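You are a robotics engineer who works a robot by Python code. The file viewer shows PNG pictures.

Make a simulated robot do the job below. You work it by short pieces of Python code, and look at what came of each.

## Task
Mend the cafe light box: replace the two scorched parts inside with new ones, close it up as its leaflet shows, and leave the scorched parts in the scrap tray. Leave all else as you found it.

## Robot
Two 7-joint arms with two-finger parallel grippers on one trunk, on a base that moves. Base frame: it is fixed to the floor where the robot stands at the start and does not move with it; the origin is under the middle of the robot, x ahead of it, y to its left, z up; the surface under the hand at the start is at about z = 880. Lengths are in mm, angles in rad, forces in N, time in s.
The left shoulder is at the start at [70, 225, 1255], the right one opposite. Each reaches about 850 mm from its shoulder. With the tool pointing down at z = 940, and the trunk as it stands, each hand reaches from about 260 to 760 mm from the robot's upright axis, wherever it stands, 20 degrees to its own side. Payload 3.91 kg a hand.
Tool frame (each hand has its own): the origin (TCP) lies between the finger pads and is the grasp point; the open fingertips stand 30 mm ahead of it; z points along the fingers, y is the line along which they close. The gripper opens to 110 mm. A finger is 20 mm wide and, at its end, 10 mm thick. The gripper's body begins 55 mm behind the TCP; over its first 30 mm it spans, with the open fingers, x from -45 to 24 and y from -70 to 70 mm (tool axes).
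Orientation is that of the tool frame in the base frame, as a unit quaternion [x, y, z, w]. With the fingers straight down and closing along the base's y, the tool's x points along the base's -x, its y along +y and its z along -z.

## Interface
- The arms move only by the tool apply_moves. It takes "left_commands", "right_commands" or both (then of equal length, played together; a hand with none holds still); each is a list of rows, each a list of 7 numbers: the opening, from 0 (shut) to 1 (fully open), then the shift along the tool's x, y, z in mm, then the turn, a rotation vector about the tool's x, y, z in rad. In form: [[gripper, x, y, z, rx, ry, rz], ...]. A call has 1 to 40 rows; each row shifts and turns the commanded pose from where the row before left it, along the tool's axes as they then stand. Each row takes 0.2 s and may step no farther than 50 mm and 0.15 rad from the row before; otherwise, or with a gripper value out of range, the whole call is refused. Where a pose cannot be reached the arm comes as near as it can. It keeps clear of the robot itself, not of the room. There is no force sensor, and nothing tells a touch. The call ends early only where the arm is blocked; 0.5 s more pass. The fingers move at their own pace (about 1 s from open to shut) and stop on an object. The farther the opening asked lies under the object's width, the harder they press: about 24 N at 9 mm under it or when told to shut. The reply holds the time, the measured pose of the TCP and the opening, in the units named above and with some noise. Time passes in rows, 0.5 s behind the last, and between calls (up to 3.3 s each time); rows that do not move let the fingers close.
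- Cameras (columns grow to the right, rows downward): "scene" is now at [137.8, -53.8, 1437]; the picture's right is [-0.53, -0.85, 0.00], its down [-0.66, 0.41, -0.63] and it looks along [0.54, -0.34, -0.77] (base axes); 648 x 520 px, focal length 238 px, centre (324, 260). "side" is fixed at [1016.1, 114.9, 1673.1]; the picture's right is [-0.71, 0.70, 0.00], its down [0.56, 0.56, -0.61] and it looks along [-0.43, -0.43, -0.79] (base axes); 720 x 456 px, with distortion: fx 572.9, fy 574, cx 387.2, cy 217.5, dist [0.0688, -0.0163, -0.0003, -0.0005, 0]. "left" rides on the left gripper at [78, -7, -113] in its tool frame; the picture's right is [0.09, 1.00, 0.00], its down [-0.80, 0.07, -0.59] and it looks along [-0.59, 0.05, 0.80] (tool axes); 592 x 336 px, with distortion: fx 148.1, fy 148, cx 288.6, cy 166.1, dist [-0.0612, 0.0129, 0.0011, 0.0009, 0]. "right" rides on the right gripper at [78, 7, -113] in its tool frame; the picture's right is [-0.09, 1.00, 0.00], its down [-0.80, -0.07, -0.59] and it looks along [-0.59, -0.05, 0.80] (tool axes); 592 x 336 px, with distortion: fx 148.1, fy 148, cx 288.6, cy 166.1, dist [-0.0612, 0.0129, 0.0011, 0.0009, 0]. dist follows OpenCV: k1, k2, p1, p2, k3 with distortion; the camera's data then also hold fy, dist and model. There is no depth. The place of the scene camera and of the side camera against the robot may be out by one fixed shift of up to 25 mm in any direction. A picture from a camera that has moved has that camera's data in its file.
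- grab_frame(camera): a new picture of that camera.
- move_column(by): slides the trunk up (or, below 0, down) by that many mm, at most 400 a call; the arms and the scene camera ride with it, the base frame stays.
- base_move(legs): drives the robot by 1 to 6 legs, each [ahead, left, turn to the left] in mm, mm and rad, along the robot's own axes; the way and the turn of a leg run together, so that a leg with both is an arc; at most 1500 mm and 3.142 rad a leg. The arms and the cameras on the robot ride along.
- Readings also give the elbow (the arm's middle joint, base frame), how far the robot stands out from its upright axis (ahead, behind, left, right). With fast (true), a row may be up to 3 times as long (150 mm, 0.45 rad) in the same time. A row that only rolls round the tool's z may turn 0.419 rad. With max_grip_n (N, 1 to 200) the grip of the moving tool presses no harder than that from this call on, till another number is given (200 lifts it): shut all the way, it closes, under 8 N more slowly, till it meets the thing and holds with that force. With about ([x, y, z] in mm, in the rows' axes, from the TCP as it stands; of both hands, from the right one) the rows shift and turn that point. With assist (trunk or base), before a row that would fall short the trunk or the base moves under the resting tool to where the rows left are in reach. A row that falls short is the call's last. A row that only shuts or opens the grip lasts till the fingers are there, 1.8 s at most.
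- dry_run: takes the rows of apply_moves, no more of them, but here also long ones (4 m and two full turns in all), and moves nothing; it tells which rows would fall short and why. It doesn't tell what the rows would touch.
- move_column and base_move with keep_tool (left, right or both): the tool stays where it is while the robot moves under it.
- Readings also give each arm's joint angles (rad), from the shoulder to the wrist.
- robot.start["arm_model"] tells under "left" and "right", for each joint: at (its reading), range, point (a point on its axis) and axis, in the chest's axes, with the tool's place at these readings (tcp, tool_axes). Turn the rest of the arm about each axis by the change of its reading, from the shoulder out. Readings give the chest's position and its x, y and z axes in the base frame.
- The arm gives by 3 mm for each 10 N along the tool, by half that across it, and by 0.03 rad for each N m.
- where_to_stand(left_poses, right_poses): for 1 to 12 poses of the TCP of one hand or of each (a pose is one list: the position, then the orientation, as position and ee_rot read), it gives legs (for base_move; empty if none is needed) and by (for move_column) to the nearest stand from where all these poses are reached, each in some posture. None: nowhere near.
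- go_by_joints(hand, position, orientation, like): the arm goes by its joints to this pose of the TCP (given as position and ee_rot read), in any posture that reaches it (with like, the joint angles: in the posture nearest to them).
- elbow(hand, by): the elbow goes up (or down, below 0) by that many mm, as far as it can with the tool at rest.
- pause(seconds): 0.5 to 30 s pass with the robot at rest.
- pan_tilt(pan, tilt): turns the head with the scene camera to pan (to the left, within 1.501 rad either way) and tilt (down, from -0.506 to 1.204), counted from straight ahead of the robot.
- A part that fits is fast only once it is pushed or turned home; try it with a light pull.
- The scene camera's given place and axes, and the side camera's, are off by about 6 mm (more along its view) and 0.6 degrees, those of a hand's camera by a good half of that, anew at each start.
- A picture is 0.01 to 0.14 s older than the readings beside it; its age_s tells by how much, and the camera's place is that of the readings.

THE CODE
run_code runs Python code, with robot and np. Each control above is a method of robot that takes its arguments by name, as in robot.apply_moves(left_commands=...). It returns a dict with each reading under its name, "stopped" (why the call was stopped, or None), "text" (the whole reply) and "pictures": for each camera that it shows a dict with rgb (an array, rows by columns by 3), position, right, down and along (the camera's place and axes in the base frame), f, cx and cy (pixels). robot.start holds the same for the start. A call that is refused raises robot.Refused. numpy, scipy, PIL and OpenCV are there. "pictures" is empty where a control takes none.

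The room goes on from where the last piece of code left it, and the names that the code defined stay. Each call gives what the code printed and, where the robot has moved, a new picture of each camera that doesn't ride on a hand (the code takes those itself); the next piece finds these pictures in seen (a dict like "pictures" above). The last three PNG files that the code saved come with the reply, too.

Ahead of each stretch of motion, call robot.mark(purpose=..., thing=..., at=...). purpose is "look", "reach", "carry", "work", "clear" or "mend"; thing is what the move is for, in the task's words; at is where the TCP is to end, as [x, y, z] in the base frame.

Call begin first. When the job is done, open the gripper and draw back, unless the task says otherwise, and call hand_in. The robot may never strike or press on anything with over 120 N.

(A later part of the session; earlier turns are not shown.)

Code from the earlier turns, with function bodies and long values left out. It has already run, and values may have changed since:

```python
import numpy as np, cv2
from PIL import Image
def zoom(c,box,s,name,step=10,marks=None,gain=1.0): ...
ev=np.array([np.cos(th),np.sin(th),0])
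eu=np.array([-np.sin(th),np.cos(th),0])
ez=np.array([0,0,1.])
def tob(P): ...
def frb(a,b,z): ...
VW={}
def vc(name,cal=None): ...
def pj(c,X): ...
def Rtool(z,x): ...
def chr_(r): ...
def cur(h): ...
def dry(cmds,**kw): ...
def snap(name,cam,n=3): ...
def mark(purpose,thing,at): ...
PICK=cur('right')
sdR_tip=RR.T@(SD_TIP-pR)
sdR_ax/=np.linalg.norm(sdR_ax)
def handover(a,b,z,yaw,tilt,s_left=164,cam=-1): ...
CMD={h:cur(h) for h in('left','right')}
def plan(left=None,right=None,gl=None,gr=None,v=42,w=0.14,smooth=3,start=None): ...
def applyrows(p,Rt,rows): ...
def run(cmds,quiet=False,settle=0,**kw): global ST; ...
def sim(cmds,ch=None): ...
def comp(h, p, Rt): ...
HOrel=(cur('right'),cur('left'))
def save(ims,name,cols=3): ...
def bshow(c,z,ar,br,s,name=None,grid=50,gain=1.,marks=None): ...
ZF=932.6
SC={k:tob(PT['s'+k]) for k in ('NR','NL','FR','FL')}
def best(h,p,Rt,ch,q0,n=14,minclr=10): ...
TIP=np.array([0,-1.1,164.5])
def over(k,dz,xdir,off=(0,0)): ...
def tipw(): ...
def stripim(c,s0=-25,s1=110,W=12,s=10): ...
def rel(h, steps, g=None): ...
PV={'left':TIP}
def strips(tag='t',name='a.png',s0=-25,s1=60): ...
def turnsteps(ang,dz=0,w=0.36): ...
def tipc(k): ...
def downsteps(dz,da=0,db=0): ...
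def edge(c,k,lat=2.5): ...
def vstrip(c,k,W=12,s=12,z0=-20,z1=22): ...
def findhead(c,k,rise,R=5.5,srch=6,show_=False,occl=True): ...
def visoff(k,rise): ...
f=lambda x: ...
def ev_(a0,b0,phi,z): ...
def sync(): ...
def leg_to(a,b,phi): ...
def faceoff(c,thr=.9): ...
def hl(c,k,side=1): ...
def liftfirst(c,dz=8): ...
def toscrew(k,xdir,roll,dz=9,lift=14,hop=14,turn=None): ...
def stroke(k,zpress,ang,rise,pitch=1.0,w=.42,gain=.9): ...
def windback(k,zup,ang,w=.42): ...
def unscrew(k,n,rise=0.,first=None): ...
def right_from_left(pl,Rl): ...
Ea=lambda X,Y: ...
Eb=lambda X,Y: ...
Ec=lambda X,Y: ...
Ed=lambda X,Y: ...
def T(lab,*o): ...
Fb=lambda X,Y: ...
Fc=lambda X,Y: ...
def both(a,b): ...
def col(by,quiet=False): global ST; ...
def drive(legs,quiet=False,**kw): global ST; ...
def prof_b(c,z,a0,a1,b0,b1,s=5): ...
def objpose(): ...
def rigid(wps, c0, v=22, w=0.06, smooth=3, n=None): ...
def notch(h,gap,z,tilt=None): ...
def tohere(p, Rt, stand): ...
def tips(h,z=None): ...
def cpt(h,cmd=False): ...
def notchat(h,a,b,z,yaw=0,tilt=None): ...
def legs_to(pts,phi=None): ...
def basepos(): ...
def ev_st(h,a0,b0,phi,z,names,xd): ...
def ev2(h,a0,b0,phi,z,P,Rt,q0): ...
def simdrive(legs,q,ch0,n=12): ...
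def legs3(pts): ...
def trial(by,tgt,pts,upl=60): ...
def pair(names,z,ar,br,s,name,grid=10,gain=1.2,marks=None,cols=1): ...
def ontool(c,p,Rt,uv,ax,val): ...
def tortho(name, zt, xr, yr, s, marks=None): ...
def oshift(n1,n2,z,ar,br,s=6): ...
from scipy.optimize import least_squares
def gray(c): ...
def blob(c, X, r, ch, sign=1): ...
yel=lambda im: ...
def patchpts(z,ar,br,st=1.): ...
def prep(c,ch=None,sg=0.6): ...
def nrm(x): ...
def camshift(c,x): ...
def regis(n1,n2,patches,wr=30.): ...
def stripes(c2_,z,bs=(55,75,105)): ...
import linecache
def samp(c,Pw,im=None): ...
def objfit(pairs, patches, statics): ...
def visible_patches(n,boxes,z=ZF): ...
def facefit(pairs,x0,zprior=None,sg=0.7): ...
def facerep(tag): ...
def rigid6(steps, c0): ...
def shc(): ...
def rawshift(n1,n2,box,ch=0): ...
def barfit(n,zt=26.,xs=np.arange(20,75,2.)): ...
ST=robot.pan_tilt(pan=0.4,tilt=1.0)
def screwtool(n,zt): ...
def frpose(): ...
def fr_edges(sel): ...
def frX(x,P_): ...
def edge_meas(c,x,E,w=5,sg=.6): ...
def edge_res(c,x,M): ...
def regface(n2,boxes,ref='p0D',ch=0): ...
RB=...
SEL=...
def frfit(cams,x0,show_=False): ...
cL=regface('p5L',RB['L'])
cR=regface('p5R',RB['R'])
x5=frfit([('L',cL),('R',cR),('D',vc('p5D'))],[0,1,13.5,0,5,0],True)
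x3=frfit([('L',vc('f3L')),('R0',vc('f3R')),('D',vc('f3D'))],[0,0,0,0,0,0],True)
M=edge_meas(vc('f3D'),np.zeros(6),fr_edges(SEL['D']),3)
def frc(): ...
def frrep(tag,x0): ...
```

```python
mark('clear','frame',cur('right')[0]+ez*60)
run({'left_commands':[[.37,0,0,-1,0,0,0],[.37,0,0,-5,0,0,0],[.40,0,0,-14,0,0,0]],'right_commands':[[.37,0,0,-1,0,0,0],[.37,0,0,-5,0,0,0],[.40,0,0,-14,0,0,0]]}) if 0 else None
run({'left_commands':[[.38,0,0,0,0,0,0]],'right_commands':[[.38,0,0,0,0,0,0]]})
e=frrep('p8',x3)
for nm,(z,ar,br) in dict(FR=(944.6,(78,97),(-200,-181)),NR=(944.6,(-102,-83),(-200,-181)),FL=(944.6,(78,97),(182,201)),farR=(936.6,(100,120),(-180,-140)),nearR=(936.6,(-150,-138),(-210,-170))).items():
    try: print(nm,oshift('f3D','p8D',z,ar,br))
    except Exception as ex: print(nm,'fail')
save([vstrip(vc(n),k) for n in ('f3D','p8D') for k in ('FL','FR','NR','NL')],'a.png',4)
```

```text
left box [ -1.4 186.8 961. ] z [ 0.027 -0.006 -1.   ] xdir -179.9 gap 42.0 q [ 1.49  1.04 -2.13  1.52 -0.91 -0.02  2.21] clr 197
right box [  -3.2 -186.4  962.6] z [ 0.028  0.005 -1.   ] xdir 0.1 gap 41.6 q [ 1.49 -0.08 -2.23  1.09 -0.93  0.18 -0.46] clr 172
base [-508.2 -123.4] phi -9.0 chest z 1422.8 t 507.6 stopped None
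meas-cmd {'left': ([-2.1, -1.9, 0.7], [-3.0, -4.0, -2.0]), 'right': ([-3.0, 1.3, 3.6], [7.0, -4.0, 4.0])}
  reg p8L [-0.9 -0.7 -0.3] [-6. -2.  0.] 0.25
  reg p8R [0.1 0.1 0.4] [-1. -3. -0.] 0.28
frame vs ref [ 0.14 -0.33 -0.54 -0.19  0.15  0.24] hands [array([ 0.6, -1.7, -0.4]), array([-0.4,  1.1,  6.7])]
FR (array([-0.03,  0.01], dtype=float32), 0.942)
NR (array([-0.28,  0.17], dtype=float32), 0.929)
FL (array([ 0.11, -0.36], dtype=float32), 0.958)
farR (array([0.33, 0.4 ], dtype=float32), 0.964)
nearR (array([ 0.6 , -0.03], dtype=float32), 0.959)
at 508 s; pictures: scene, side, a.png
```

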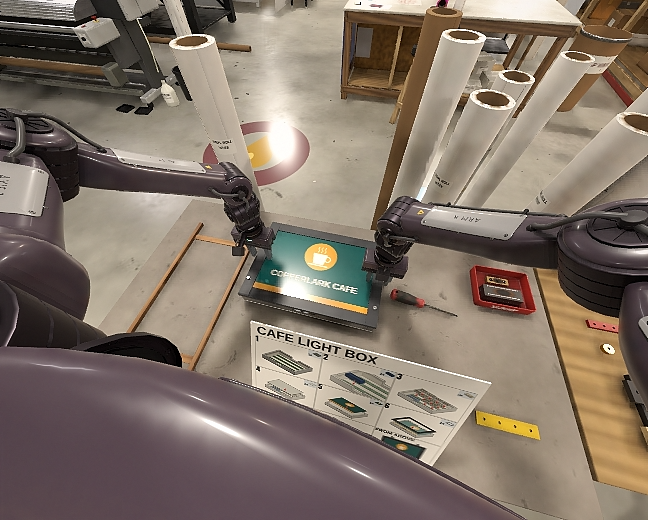

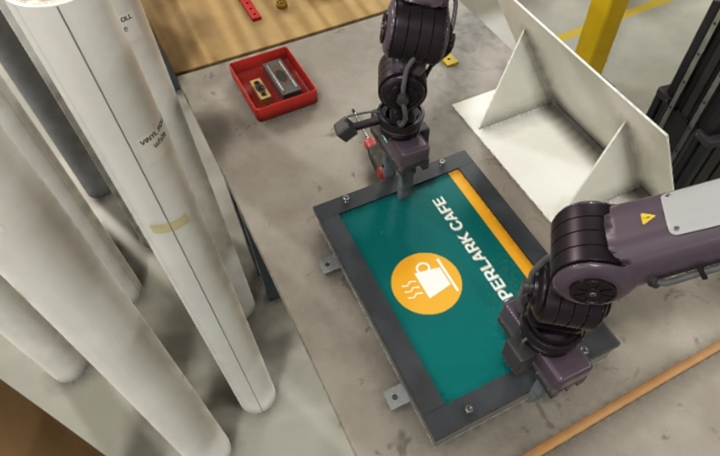

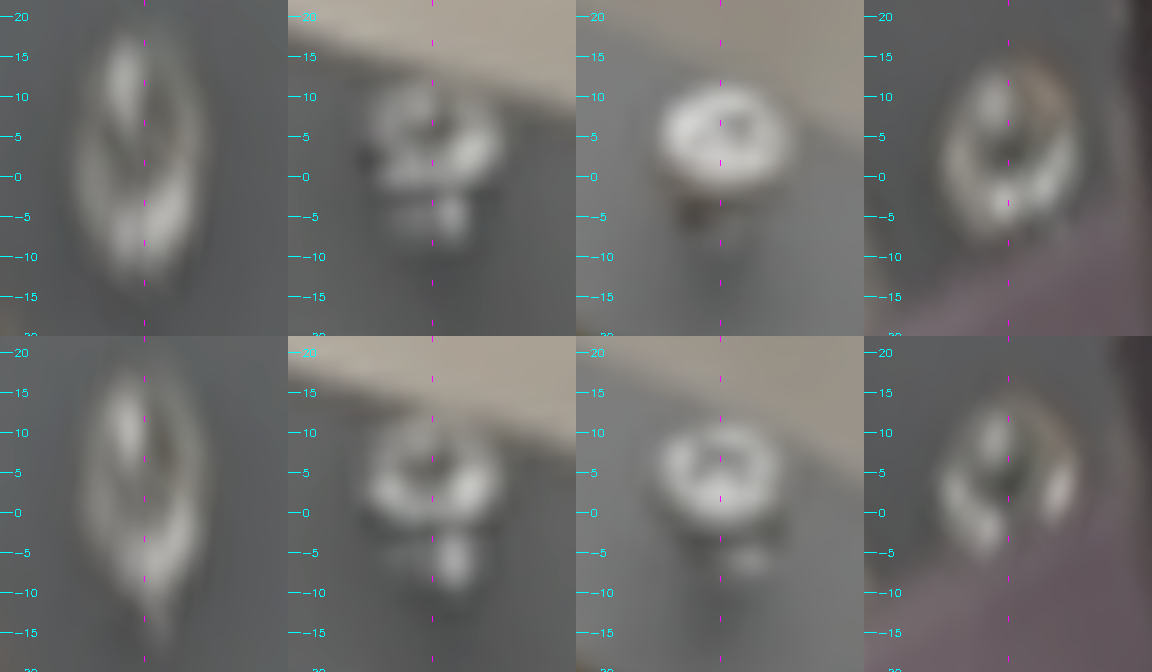

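```python
print(tob(PICK[0]),sdR_tip,sdR_ax)
cR_=vc('p5R'); 
save([bshow(cR_,896,(-70,20),(-460,-220),4.5,None,10),bshow(vc('m0D'),896,(-70,20),(-460,-220),4.5,None,10),bshow(vc('D'),896,(-70,20),(-460,-220),4.5,None,10)],'a.png',1)
ch=chr_(ST); qL=np.array(ST['left_joint angles']); qR=np.array(ST['right_joint angles'])
for args in [(-25,-165,1140,86,45),(-25,-165,1170,86,45),(-25,-200,1140,86,45),(-25,-165,1100,86,45),(-25,-190,1120,86,40)]:
    (pr,Rr),(pl,Rl)=handover(*args); o=[]
    for h,p,Rt,q0 in (('right',pr,Rr,qR),('left',pl,Rl,qL),('left',pl-Rl[:,2]*95,Rl,qL)):
        m,q=best(h,p,Rt,ch,q0,n=24); o.append((round(float(m),2),None if q is None else q.round(1).tolist()))
    print(args,tob(pl).round(),o)
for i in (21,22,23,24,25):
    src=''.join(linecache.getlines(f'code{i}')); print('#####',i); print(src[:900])
```

```text
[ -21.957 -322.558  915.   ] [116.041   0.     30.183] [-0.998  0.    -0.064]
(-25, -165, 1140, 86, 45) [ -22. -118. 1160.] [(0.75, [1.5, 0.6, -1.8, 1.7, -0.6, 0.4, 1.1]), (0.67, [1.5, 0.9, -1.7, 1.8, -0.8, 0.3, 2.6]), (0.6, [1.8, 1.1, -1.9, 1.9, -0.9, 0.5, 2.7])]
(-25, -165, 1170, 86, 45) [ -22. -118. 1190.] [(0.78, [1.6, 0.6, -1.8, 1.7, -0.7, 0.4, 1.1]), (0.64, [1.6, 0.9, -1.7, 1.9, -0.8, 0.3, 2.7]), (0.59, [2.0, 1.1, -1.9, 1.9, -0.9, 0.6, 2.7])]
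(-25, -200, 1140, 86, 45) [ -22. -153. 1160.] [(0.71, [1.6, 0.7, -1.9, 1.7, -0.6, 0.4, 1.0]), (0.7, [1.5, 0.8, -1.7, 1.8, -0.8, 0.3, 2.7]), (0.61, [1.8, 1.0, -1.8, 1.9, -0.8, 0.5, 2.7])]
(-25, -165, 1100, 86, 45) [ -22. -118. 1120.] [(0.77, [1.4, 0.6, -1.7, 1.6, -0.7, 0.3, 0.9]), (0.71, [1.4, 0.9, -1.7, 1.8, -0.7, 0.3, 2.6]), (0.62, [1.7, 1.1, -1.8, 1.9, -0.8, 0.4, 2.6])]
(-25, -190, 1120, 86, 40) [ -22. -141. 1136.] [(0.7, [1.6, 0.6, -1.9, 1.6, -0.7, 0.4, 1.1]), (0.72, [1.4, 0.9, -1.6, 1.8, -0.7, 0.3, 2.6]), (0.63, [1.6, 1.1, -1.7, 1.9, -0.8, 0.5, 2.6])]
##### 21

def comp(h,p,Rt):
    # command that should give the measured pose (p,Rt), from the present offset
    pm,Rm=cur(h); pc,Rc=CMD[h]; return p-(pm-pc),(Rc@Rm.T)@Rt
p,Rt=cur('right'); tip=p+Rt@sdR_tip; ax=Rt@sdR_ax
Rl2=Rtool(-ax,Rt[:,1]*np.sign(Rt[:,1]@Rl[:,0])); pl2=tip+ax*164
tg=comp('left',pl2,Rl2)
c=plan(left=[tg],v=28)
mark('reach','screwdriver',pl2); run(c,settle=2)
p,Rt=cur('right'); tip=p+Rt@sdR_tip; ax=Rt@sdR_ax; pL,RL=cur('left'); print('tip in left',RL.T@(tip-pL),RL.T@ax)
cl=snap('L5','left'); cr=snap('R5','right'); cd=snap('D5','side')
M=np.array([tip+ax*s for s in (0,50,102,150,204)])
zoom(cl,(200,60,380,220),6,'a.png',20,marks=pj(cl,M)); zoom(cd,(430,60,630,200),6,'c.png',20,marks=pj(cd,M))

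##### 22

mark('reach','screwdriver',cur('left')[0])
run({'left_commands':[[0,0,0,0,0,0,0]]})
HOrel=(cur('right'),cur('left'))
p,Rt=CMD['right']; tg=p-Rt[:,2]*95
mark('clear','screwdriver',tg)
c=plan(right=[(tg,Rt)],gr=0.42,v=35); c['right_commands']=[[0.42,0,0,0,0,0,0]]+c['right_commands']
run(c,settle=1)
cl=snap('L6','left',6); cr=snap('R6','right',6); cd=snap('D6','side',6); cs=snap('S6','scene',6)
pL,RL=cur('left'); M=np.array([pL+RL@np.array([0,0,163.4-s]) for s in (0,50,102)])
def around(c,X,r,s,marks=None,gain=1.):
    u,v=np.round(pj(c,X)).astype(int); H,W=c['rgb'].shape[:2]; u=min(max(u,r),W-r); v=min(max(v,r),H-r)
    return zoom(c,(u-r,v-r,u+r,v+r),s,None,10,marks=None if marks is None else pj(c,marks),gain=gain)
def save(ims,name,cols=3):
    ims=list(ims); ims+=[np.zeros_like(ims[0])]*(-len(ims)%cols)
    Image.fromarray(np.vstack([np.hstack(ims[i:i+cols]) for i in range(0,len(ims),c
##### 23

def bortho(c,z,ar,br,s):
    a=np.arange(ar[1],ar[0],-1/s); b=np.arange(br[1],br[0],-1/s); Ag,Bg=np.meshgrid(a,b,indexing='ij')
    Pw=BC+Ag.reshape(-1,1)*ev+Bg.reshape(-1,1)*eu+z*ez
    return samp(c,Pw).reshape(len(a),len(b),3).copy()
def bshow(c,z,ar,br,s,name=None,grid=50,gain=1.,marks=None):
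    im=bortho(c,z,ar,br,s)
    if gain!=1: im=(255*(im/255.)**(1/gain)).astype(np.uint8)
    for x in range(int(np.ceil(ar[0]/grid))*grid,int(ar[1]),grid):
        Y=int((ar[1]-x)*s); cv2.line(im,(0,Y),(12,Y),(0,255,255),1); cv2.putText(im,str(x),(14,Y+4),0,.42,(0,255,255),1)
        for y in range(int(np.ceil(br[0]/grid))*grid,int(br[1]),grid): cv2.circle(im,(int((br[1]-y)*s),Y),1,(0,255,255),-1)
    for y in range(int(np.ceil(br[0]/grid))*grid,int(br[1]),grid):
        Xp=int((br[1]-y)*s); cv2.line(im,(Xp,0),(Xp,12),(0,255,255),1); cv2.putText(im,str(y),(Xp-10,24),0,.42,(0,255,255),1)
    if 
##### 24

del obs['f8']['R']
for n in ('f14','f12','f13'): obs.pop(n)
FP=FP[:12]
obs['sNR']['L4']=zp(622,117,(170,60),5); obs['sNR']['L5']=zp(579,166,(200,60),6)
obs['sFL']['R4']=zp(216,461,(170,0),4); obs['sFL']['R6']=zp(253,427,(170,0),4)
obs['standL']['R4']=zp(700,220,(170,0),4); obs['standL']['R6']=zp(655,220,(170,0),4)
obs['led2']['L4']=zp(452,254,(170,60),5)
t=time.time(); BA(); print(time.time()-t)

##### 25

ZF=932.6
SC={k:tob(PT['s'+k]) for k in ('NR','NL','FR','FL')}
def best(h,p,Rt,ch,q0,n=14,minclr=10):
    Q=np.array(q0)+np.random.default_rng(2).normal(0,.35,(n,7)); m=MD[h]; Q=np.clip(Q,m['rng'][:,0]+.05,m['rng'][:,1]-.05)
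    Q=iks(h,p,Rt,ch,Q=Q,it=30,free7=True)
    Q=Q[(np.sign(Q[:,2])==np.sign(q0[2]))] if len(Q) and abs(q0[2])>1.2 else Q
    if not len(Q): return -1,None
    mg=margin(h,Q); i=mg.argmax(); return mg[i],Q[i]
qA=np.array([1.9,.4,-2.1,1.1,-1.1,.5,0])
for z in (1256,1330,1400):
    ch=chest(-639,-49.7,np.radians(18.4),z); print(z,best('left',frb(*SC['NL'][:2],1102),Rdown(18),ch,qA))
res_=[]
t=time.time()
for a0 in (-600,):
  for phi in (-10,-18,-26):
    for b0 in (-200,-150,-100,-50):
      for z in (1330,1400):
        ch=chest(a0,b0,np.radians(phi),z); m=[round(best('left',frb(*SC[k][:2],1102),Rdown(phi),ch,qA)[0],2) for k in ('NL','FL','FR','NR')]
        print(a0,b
at 508 s; pictures: a.png
```

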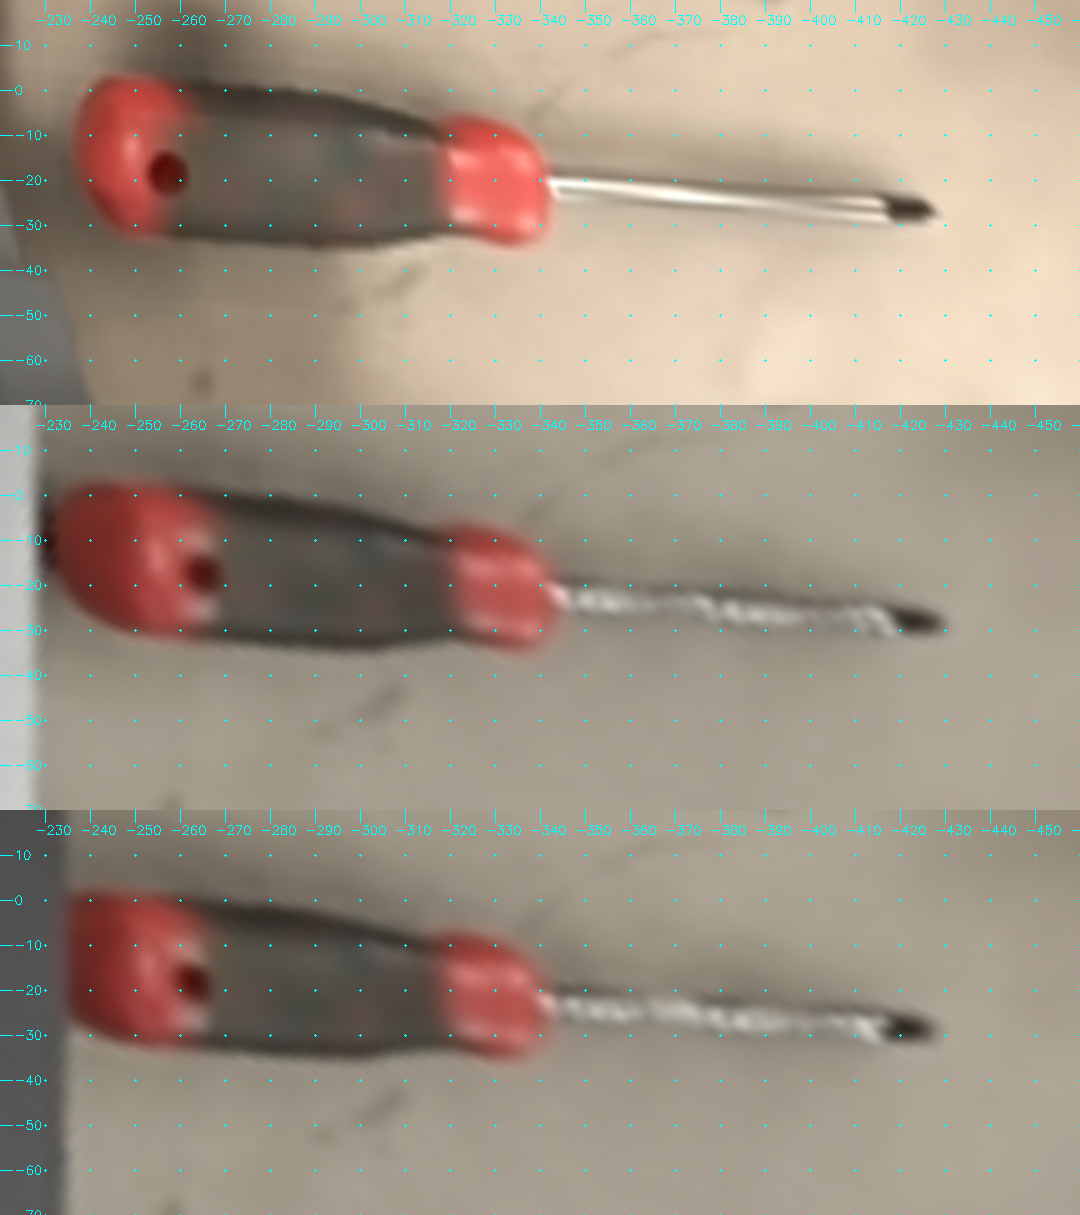

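```python
print([n for n in VW if VW[n]['cam']!='side'][:30])
zoom(vc('m4S'),(330,390,520,460),7,'a.png',40)
zoom(vc('S'),(170,270,470,470),4.5,'b.png',40)
```

```text
['L', 'R', 'S', 'R2', 'tmp', 'R3', 'L4', 'R4', 'L5', 'R5', 'L6', 'R6', 'S6', 'n1L', 'n1S', 'n2L', 'n2S', 'n3L', 'n3S', 'n4L', 'n4S', 'n5L', 'n5S', 'n6L', 'n6S', 'kS', 'n7L', 'n7S', 'kL', 'n8L']
at 508 s; pictures: a.png, b.png
```

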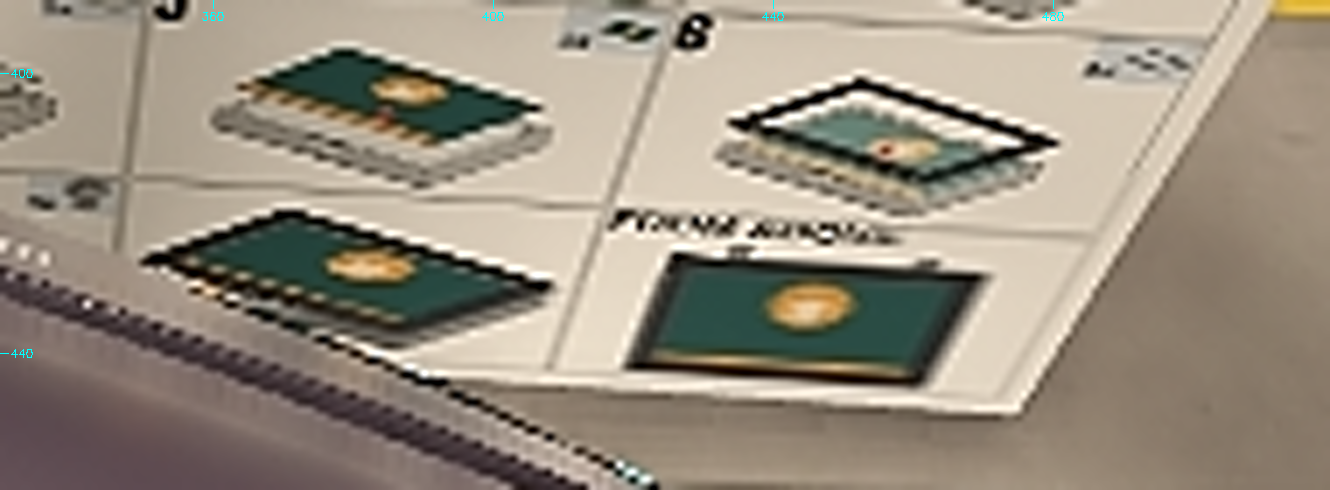

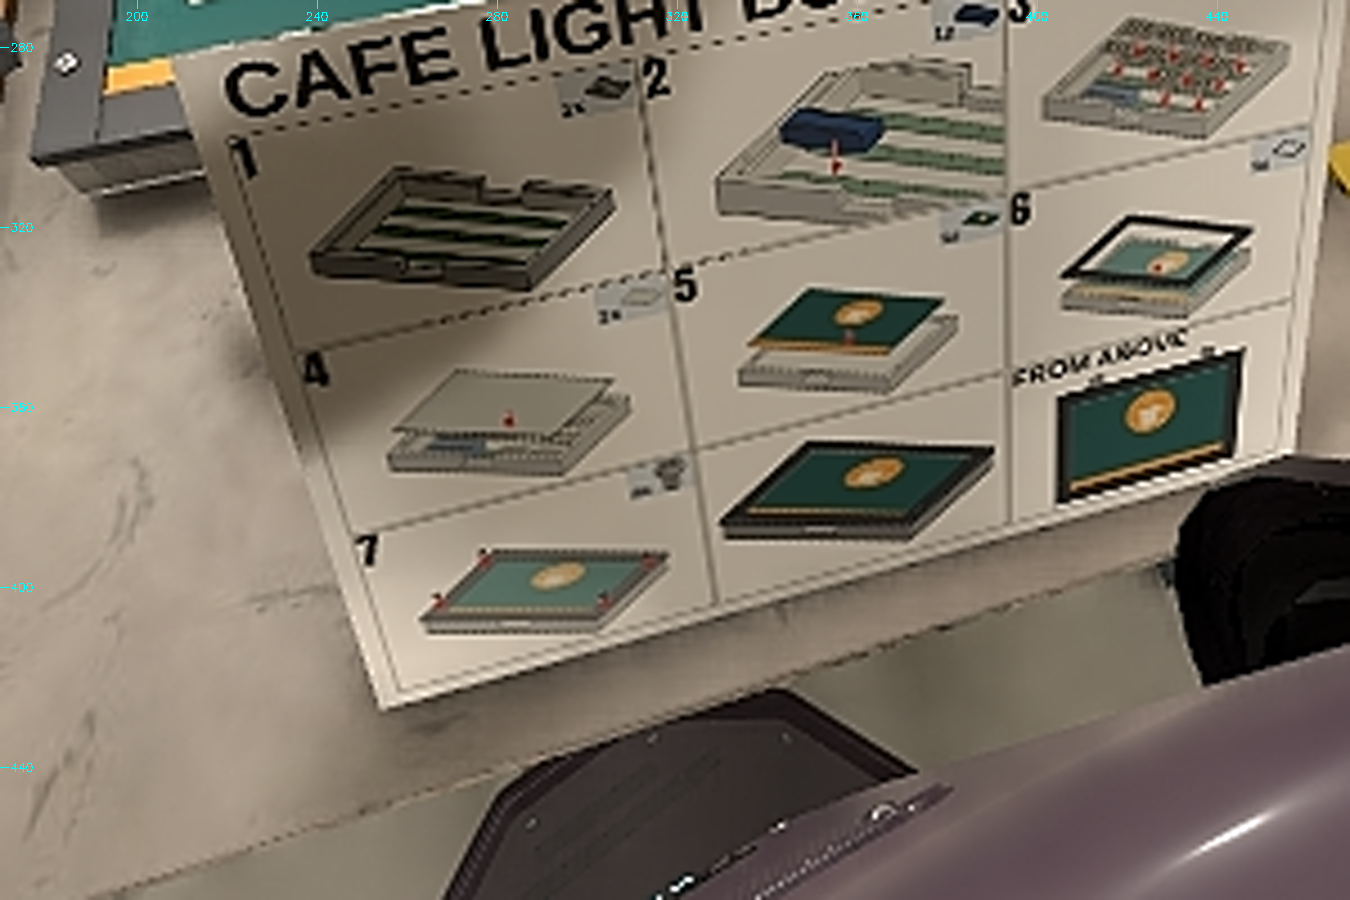

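```python
sync()
HO3=handover(-25,-170,1120,86,45); (pr,Rr),(pl,Rl)=HO3
pP=frb(-21.5,-324.7,915); RP=PICK[1]
up_=both(rel('left',[(0,0,8,0),(0,0,18,0)],g=.42),rel('right',[(0,0,8,0),(0,0,18,0)],g=.42)); s0={h:applyrows(*CMD[h],up_[h+'_commands'])[-1] for h in CMD}
c1=plan(right=[(s0['right'][0]+ez*25,s0['right'][1]),(pP+ez*95,RP),(pP+ez*40,RP)],left=[(s0['left'][0]+ez*130,s0['left'][1]),(pl-Rl[:,2]*95,Rl)],gl=.5,gr=.45,start=s0)
c1={k:up_[k]+c1[k] for k in c1}; sim(c1)
if dry(c1):
    mark('reach','screwdriver',pP); run(c1,settle=1)
    c=snap('q0R','right',4); cd=snap('q0D','side',6)
    bshow(c,896,(-70,20),(-460,-220),4.5,'a.png',10,marks=[tob(cur('right')[0])])
```

```text
sim clearance {'left': 188, 'right': 150, 'both': 210, 'err': 0} [ 1.71  1.09 -1.76  1.9  -0.88  0.45  2.62] [ 1.35  0.36 -1.94  1.22 -1.08 -0.04  0.83]
20 rows: every row is in reach
left box [ -17.1  -61.5 1208.4] z [-0.05  -0.658 -0.752] xdir 176.0 gap 55.3 q [ 1.69  1.1  -1.74  1.92 -0.88  0.45  2.62] clr 197
right box [ -21.8 -327.4  953.2] z [-0.006 -0.001 -1.   ] xdir -95.6 gap 49.9 q [ 1.35  0.37 -1.94  1.24 -1.09 -0.06  0.84] clr 150
base [-508.2 -123.4] phi -9.0 chest z 1424.8 t 512.2 stopped None
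meas-cmd {'left': ([0.2, -1.5, -2.8], [1.0, 5.0, -0.0]), 'right': ([-0.3, -2.7, -1.8], [-2.0, 4.0, 2.0])}
at 512 s; pictures: scene, side, a.png
```

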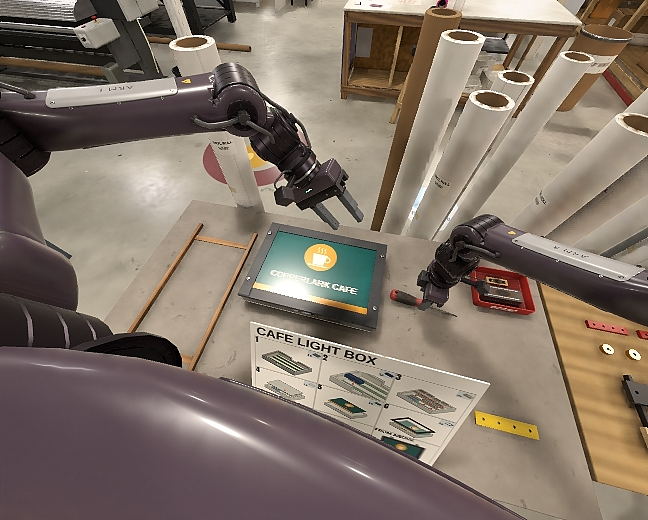

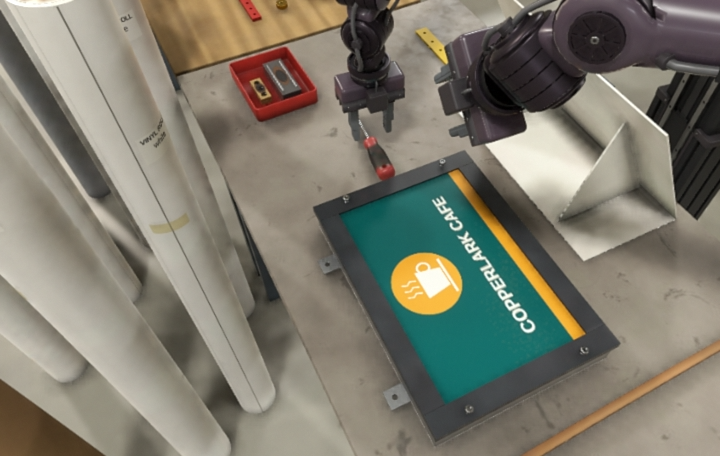

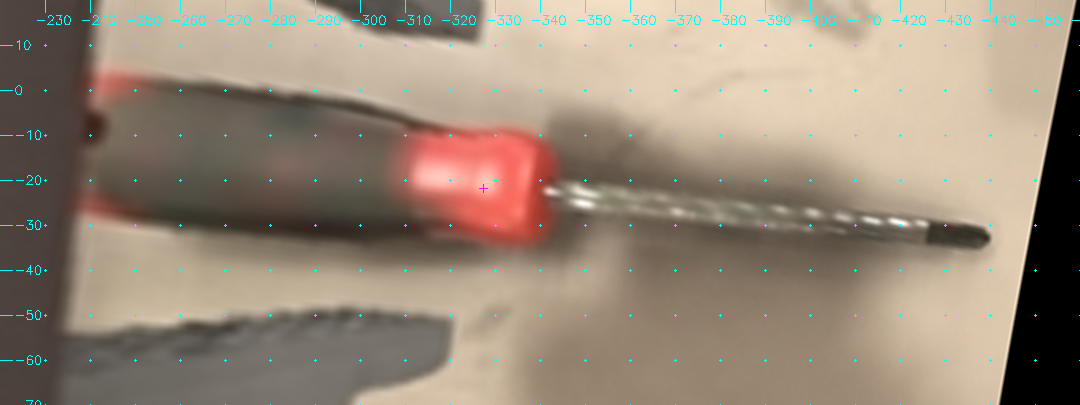

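```python
p,Rt=comp('right',frb(-21.2,-325,915),RP)
run(plan(right=[(p,Rt)],v=16),settle=1,quiet=True)
run({'right_commands':[[0,0,0,0,0,0,0]]}); PICK2=cur('right')
snap('q1R','right',4)
p0,R0=CMD['right']
c1=plan(right=[(p0+ez*90,R0),(pr-Rr[:,2]*0-eu*45-ez*40,Rr),(pr,Rr)]); sim(c1)
if dry(c1):
    mark('carry','screwdriver',pr); run(c1,settle=1)
    cl=snap('q2L','left',4); cr=snap('q2R','right',4); cd=snap('q2D','side',5)
    p,Rt=cur('right'); tip=p+Rt@sdR_tip; ax=Rt@sdR_ax; M=np.array([tip+ax*s for s in (0,50,102,150,204)])
    pL,RL=cur('left'); print('tip in left',RL.T@(tip-pL),RL.T@ax)
    zoom(cl,(200,40,380,200),5,'a.png',20,marks=pj(cl,M)); save([zoom(vc(n),(230,10,350,190),4,None,20,marks=pj(vc(n),np.array([VW[n]['p']+VW[n]['R']@(sdR_tip+sdR_ax*s) for s in (0,50,102)]))) for n in ('R5','q1R','q2R')],'b.png',3)
```

```text
left box [ -16.7  -61.3 1208.3] z [-0.05  -0.658 -0.752] xdir 176.0 gap 55.3 q [ 1.69  1.1  -1.74  1.92 -0.88  0.45  2.62] clr 198
right box [ -21.7 -322.4  914.2] z [-0.001 -0.002 -1.   ] xdir -95.6 gap 26.5 q [ 1.27  0.32 -1.96  1.13 -1.02 -0.06  0.8 ] clr 128
base [-508.2 -123.4] phi -9.0 chest z 1424.8 t 514.5 stopped None
meas-cmd {'left': ([0.6, -1.3, -2.9], [1.0, 5.0, -0.0]), 'right': ([-0.8, -0.0, -2.6], [-5.0, 4.0, 3.0])}
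sim clearance {'left': 198, 'right': 133, 'both': 137, 'err': 0} [ 1.69  1.09 -1.74  1.91 -0.88  0.44  2.62] [ 1.3   0.61 -1.56  1.6  -0.82  0.28  0.91]
13 rows: every row is in reach
left box [ -17.   -61.9 1208.4] z [-0.05  -0.658 -0.752] xdir 176.0 gap 55.3 q [ 1.69  1.1  -1.74  1.92 -0.89  0.45  2.62] clr 197
right box [ -23.8 -171.1 1119.7] z [ 0.05   0.706 -0.706] xdir -94.5 gap 26.5 q [ 1.31  0.61 -1.56  1.62 -0.82  0.27  0.93] clr 156
base [-508.2 -123.4] phi -9.0 chest z 1422.4 t 517.6 stopped None
meas-cmd {'left': ([0.4, -1.9, -2.8], [1.0, 5.0, -0.0]), 'right': ([1.2, -1.1, -0.3], [2.0, 4.0, -5.0])}
tip in left [ -1.122  -1.005 256.529] [-0.002 -0.001 -1.   ]
at 518 s; pictures: scene, side, a.png, b.png
```

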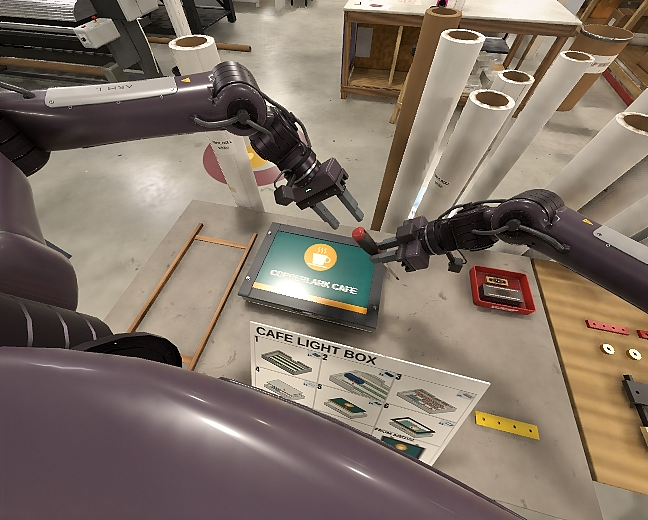

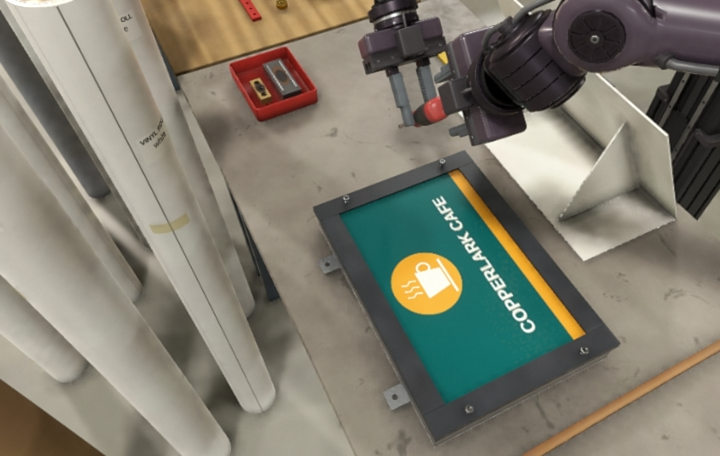

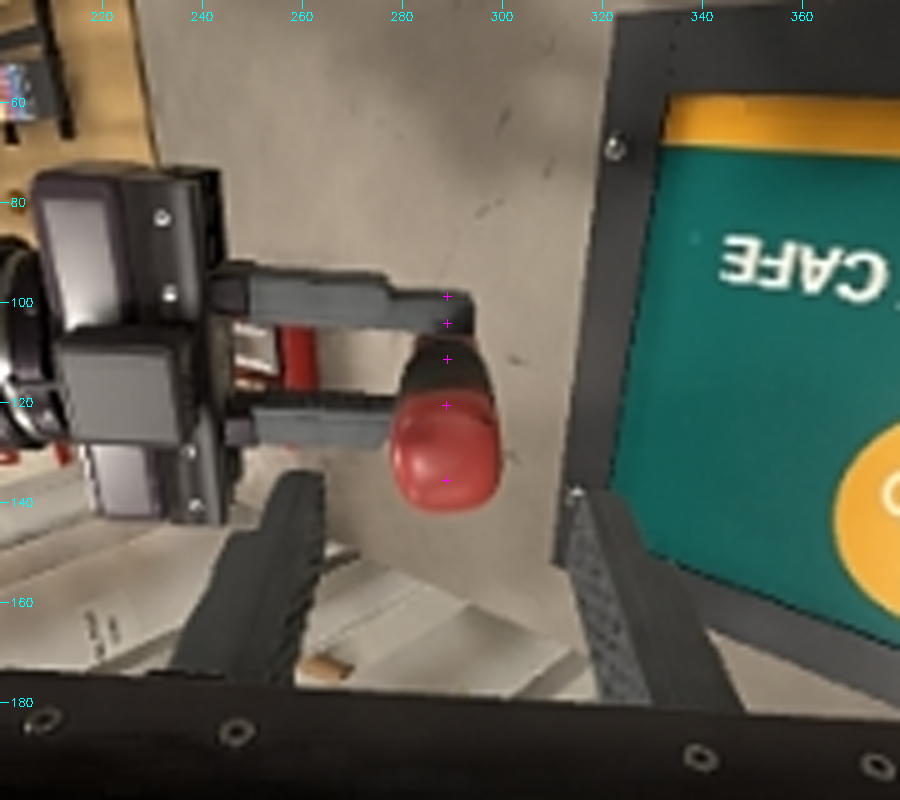

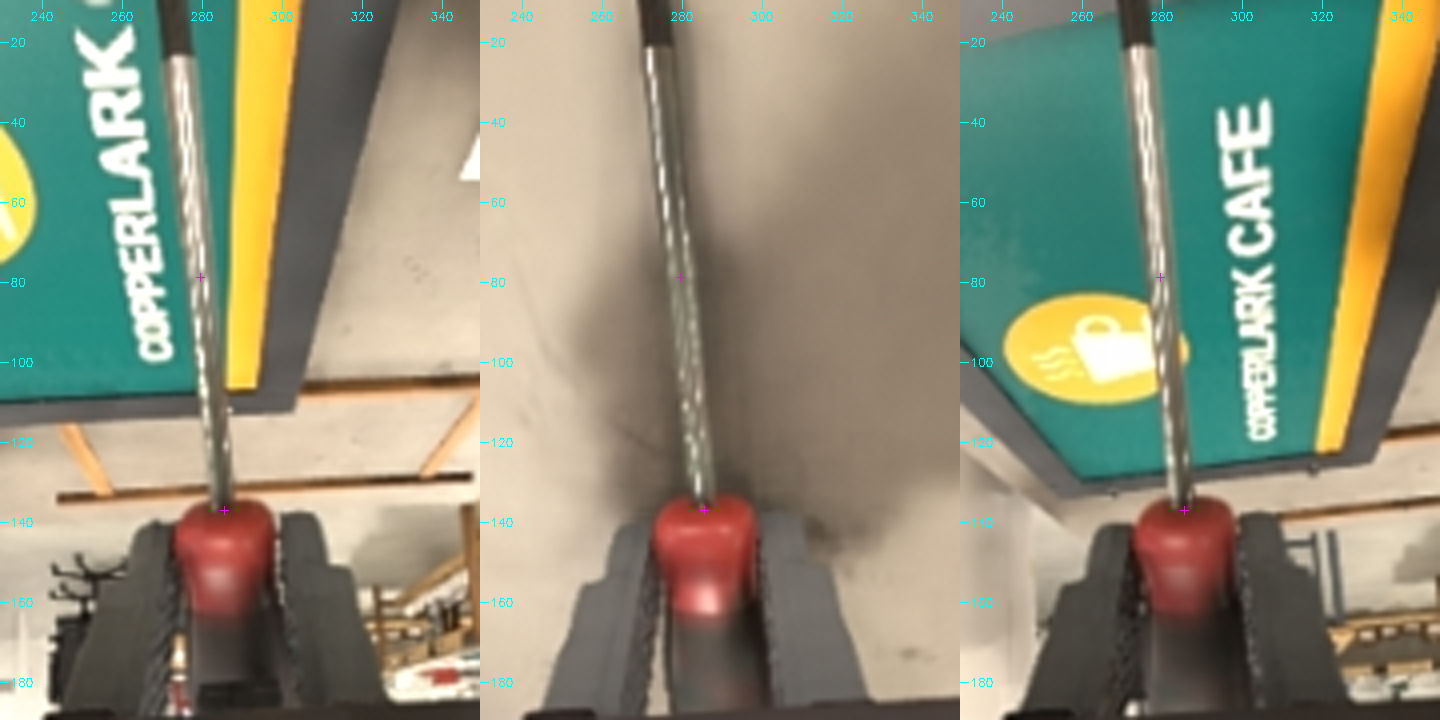

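```python
p,Rt=cur('right'); tip=p+Rt@sdR_tip; ax=Rt@sdR_ax
Rl2=Rtool(-ax,Rt[:,1]*np.sign(Rt[:,1]@Rl[:,0])); pl2=tip+ax*162.5
tg=comp('left',pl2,Rl2)
mark('reach','screwdriver',pl2); run(plan(left=[tg],v=28),settle=1)
p,Rt=cur('right'); tip=p+Rt@sdR_tip; ax=Rt@sdR_ax; pL,RL=cur('left'); print('tip in left',RL.T@(tip-pL),RL.T@ax)
pr0,Rr0=HOrel[0]; pl0,Rl0=HOrel[1]; print('before   ',Rl0.T@(pr0+Rr0@sdR_tip-pl0),Rl0.T@Rr0@sdR_ax)
cl=snap('q3L','left',4)
save([zoom(vc(n),(220,60,360,200),5,None,20) for n in ('L5','q3L')],'a.png',2)
```

```text
left box [ -18.4 -123.  1138.8] z [-0.048 -0.654 -0.755] xdir 175.9 gap 55.3 q [ 1.51  0.91 -1.78  1.83 -0.72  0.28  2.63] clr 153
right box [ -23.5 -171.5 1119.5] z [ 0.05   0.706 -0.706] xdir -94.5 gap 26.5 q [ 1.3   0.61 -1.57  1.61 -0.81  0.27  0.92] clr 156
base [-508.2 -123.4] phi -9.0 chest z 1428.0 t 519.7 stopped None
meas-cmd {'left': ([2.2, -0.2, -2.4], [6.0, 2.0, 2.0]), 'right': ([1.5, -1.5, -0.5], [2.0, 4.0, -5.0])}
tip in left [  1.956  -2.046 164.353] [-0.004  0.005 -1.   ]
before    [  0.564  -0.976 162.494] [-0.006  0.002 -1.   ]
at 520 s; pictures: scene, side, a.png
```

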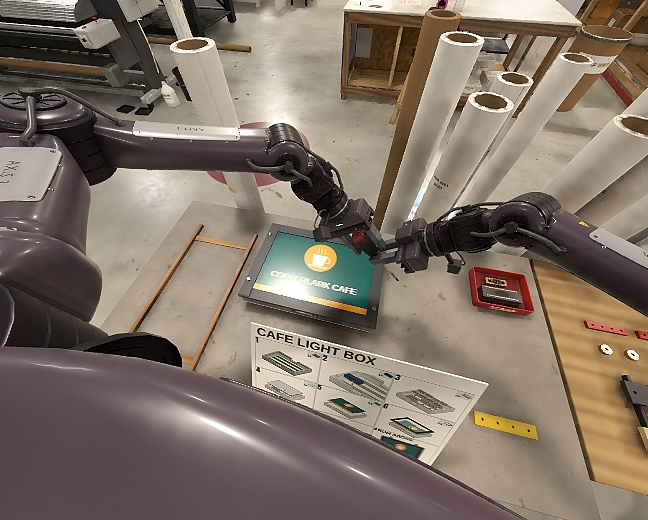

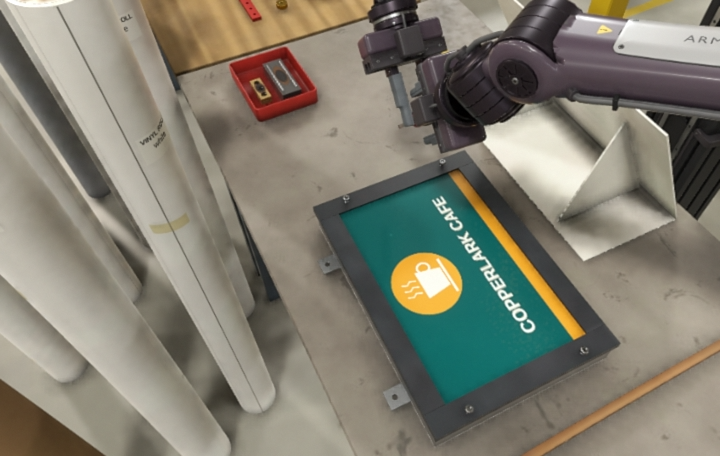

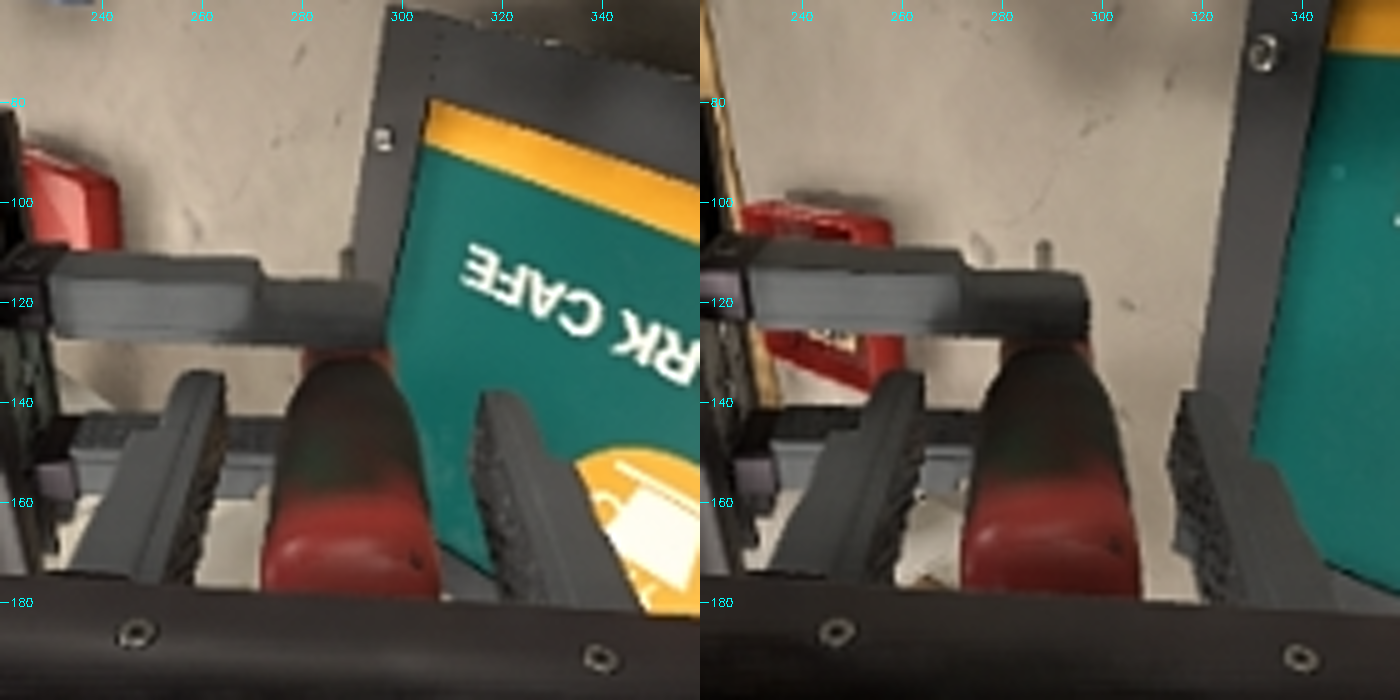

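```python
run({'left_commands':[[.38,1.3,0,3,0,0,0],[0,0,0,0,0,0,0]]})
HOrel_old=HOrel; HOrel=(cur('right'),cur('left'))
p,Rt=CMD['right']; tg=p-Rt[:,2]*90
mark('clear','screwdriver',frb(-30,-400,1190))
c1=plan(right=[(tg,Rt),(frb(-30,-400,1190),Rt)],gr=0.42,v=40); c1['right_commands']=[[0.42,0,0,0,0,0,0]]+c1['right_commands']; sim(c1)
run(c1)
cs_=strips('q4','a.png')
save([zoom(vc(n),(260,90,320,200),7,None,10,marks=pj(vc(n),VW[n]['p']+VW[n]['R']@TIP)) for n in ('L6','q4L')],'b.png',2)
```

```text
left box [ -20.2 -124.9 1136.4] z [-0.05  -0.656 -0.753] xdir 175.8 gap 29.0 q [ 1.51  0.9  -1.78  1.83 -0.72  0.28  2.63] clr 151
right box [ -23.4 -171.1 1119.4] z [ 0.049  0.705 -0.708] xdir -94.6 gap 26.5 q [ 1.3   0.6  -1.57  1.61 -0.81  0.27  0.92] clr 156
base [-508.2 -123.4] phi -9.0 chest z 1428.0 t 520.8 stopped None
meas-cmd {'left': ([1.8, -0.2, -2.5], [3.0, 4.0, 1.0]), 'right': ([1.6, -1.1, -0.6], [-0.0, 6.0, -5.0])}
sim clearance {'left': 152, 'right': 157, 'both': 46, 'err': 0} [ 1.51  0.9  -1.77  1.83 -0.72  0.28  2.63] [ 1.51  1.01 -1.61  1.51 -1.11  0.68  0.55]
left box [ -19.7 -127.  1134.7] z [-0.049 -0.654 -0.755] xdir 175.9 gap 29.0 q [ 1.51  0.9  -1.78  1.83 -0.72  0.28  2.63] clr 151
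right box [ -31.4 -400.8 1188.4] z [ 0.048  0.706 -0.707] xdir -94.7 gap 46.5 q [ 1.5   1.02 -1.58  1.53 -1.12  0.66  0.56] clr 189
base [-508.2 -123.4] phi -9.0 chest z 1429.5 t 524.4 stopped None
meas-cmd {'left': ([2.3, -2.4, -4.2], [5.0, 5.0, 4.0]), 'right': ([-1.4, -0.8, -1.6], [1.0, 7.0, -5.0])}
strip right = [ 0.03 -0.76  0.65]
strip right = [-0.1   0.76 -0.65]
strip right = [ 0.63 -0.61  0.49]
at 524 s; pictures: scene, side, a.png, b.png
```

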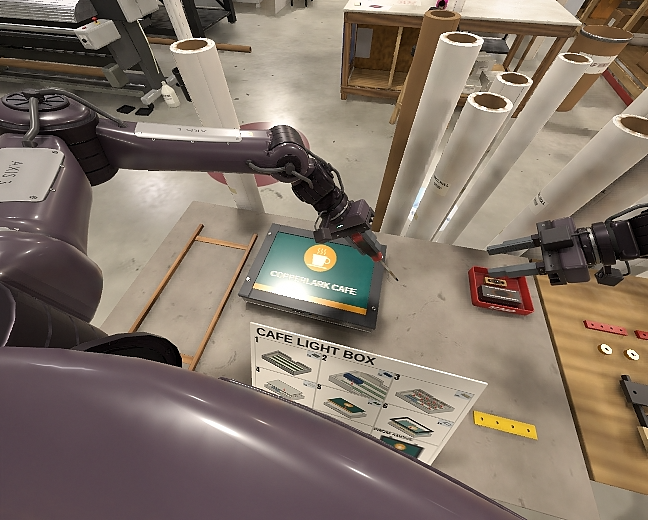

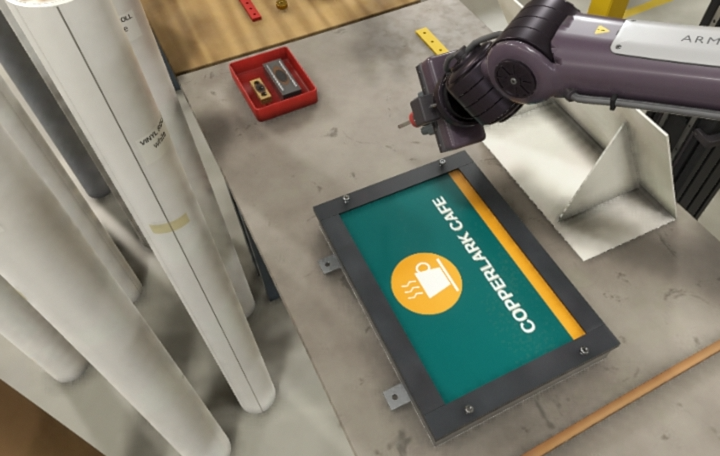

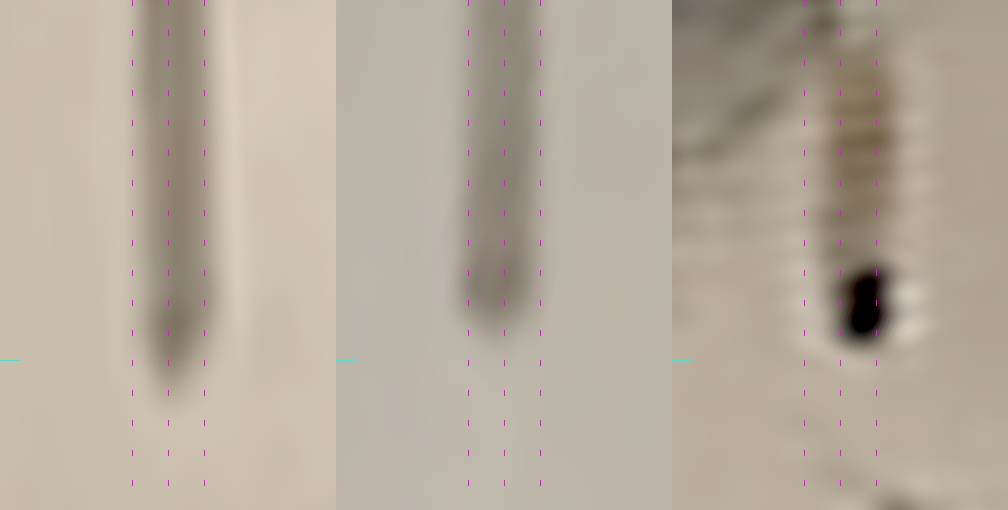

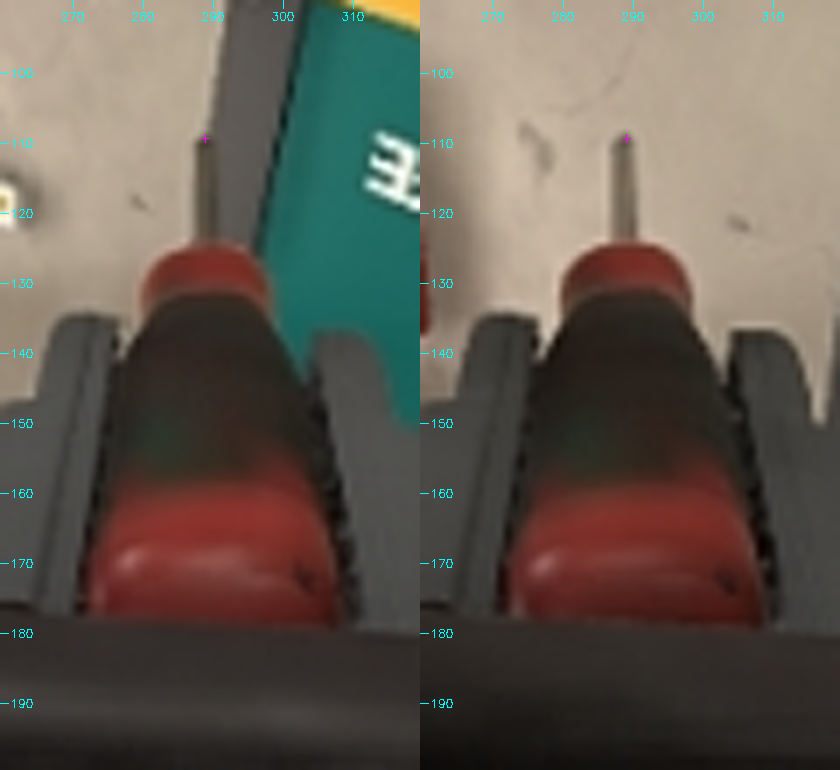

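```python
TIP_old=TIP.copy(); TIP=np.array([0,-1.5,164.7]); PV['left']=TIP
sync()
p1,R1=over('NR',15,185)
c1=plan(left=[(p1+ez*20,R1),(p1,R1)],w=0.2,v=30); sim(c1)
ok=dry(c1,fast=True) and dry({'left_commands':c1['left_commands']+[[0,0,0,17,0,0,0],[0,0,0,0,0,0,2.5],[0,0,0,0,0,0,2.5]]})
if ok:
    mark('carry','screwdriver',p1); r=run(c1,settle=1,fast=True); print([l for l in r['text'].split('\n') if 'allow' in l])
    cs_=strips('q5',None); cr=snap('q5R','right',5)
    save([stripim(c,-25,60,14,12) for c in (cs_[0],cs_[1],cr)],'a.png',3)
    print(visoff('NR',5.0),(tob(tipw())-SC['NR']).round(1))
    o,sc,im=findhead(vc('kL'),'NR',5.0,show_=True); Image.fromarray(im).save('b.png'); print(o,sc)
```

```text
sim clearance {'left': 115, 'right': 191, 'both': 157, 'err': 29} [ 1.46  0.27 -1.61  1.54 -1.47 -0.06  3.  ] [ 1.49  1.01 -1.58  1.51 -1.12  0.67  0.55]
7 rows: left hand would fall short: row 5, 6, 7 (row 5: joint 5, 7 at its end (1 is at the shoulder); short by 18.0 mm and 0.192 rad; another posture of the arm reaches the last pose; with assist the robot looks for a place from which the rows are in reach)
at 524 s; pictures: scene, side
```

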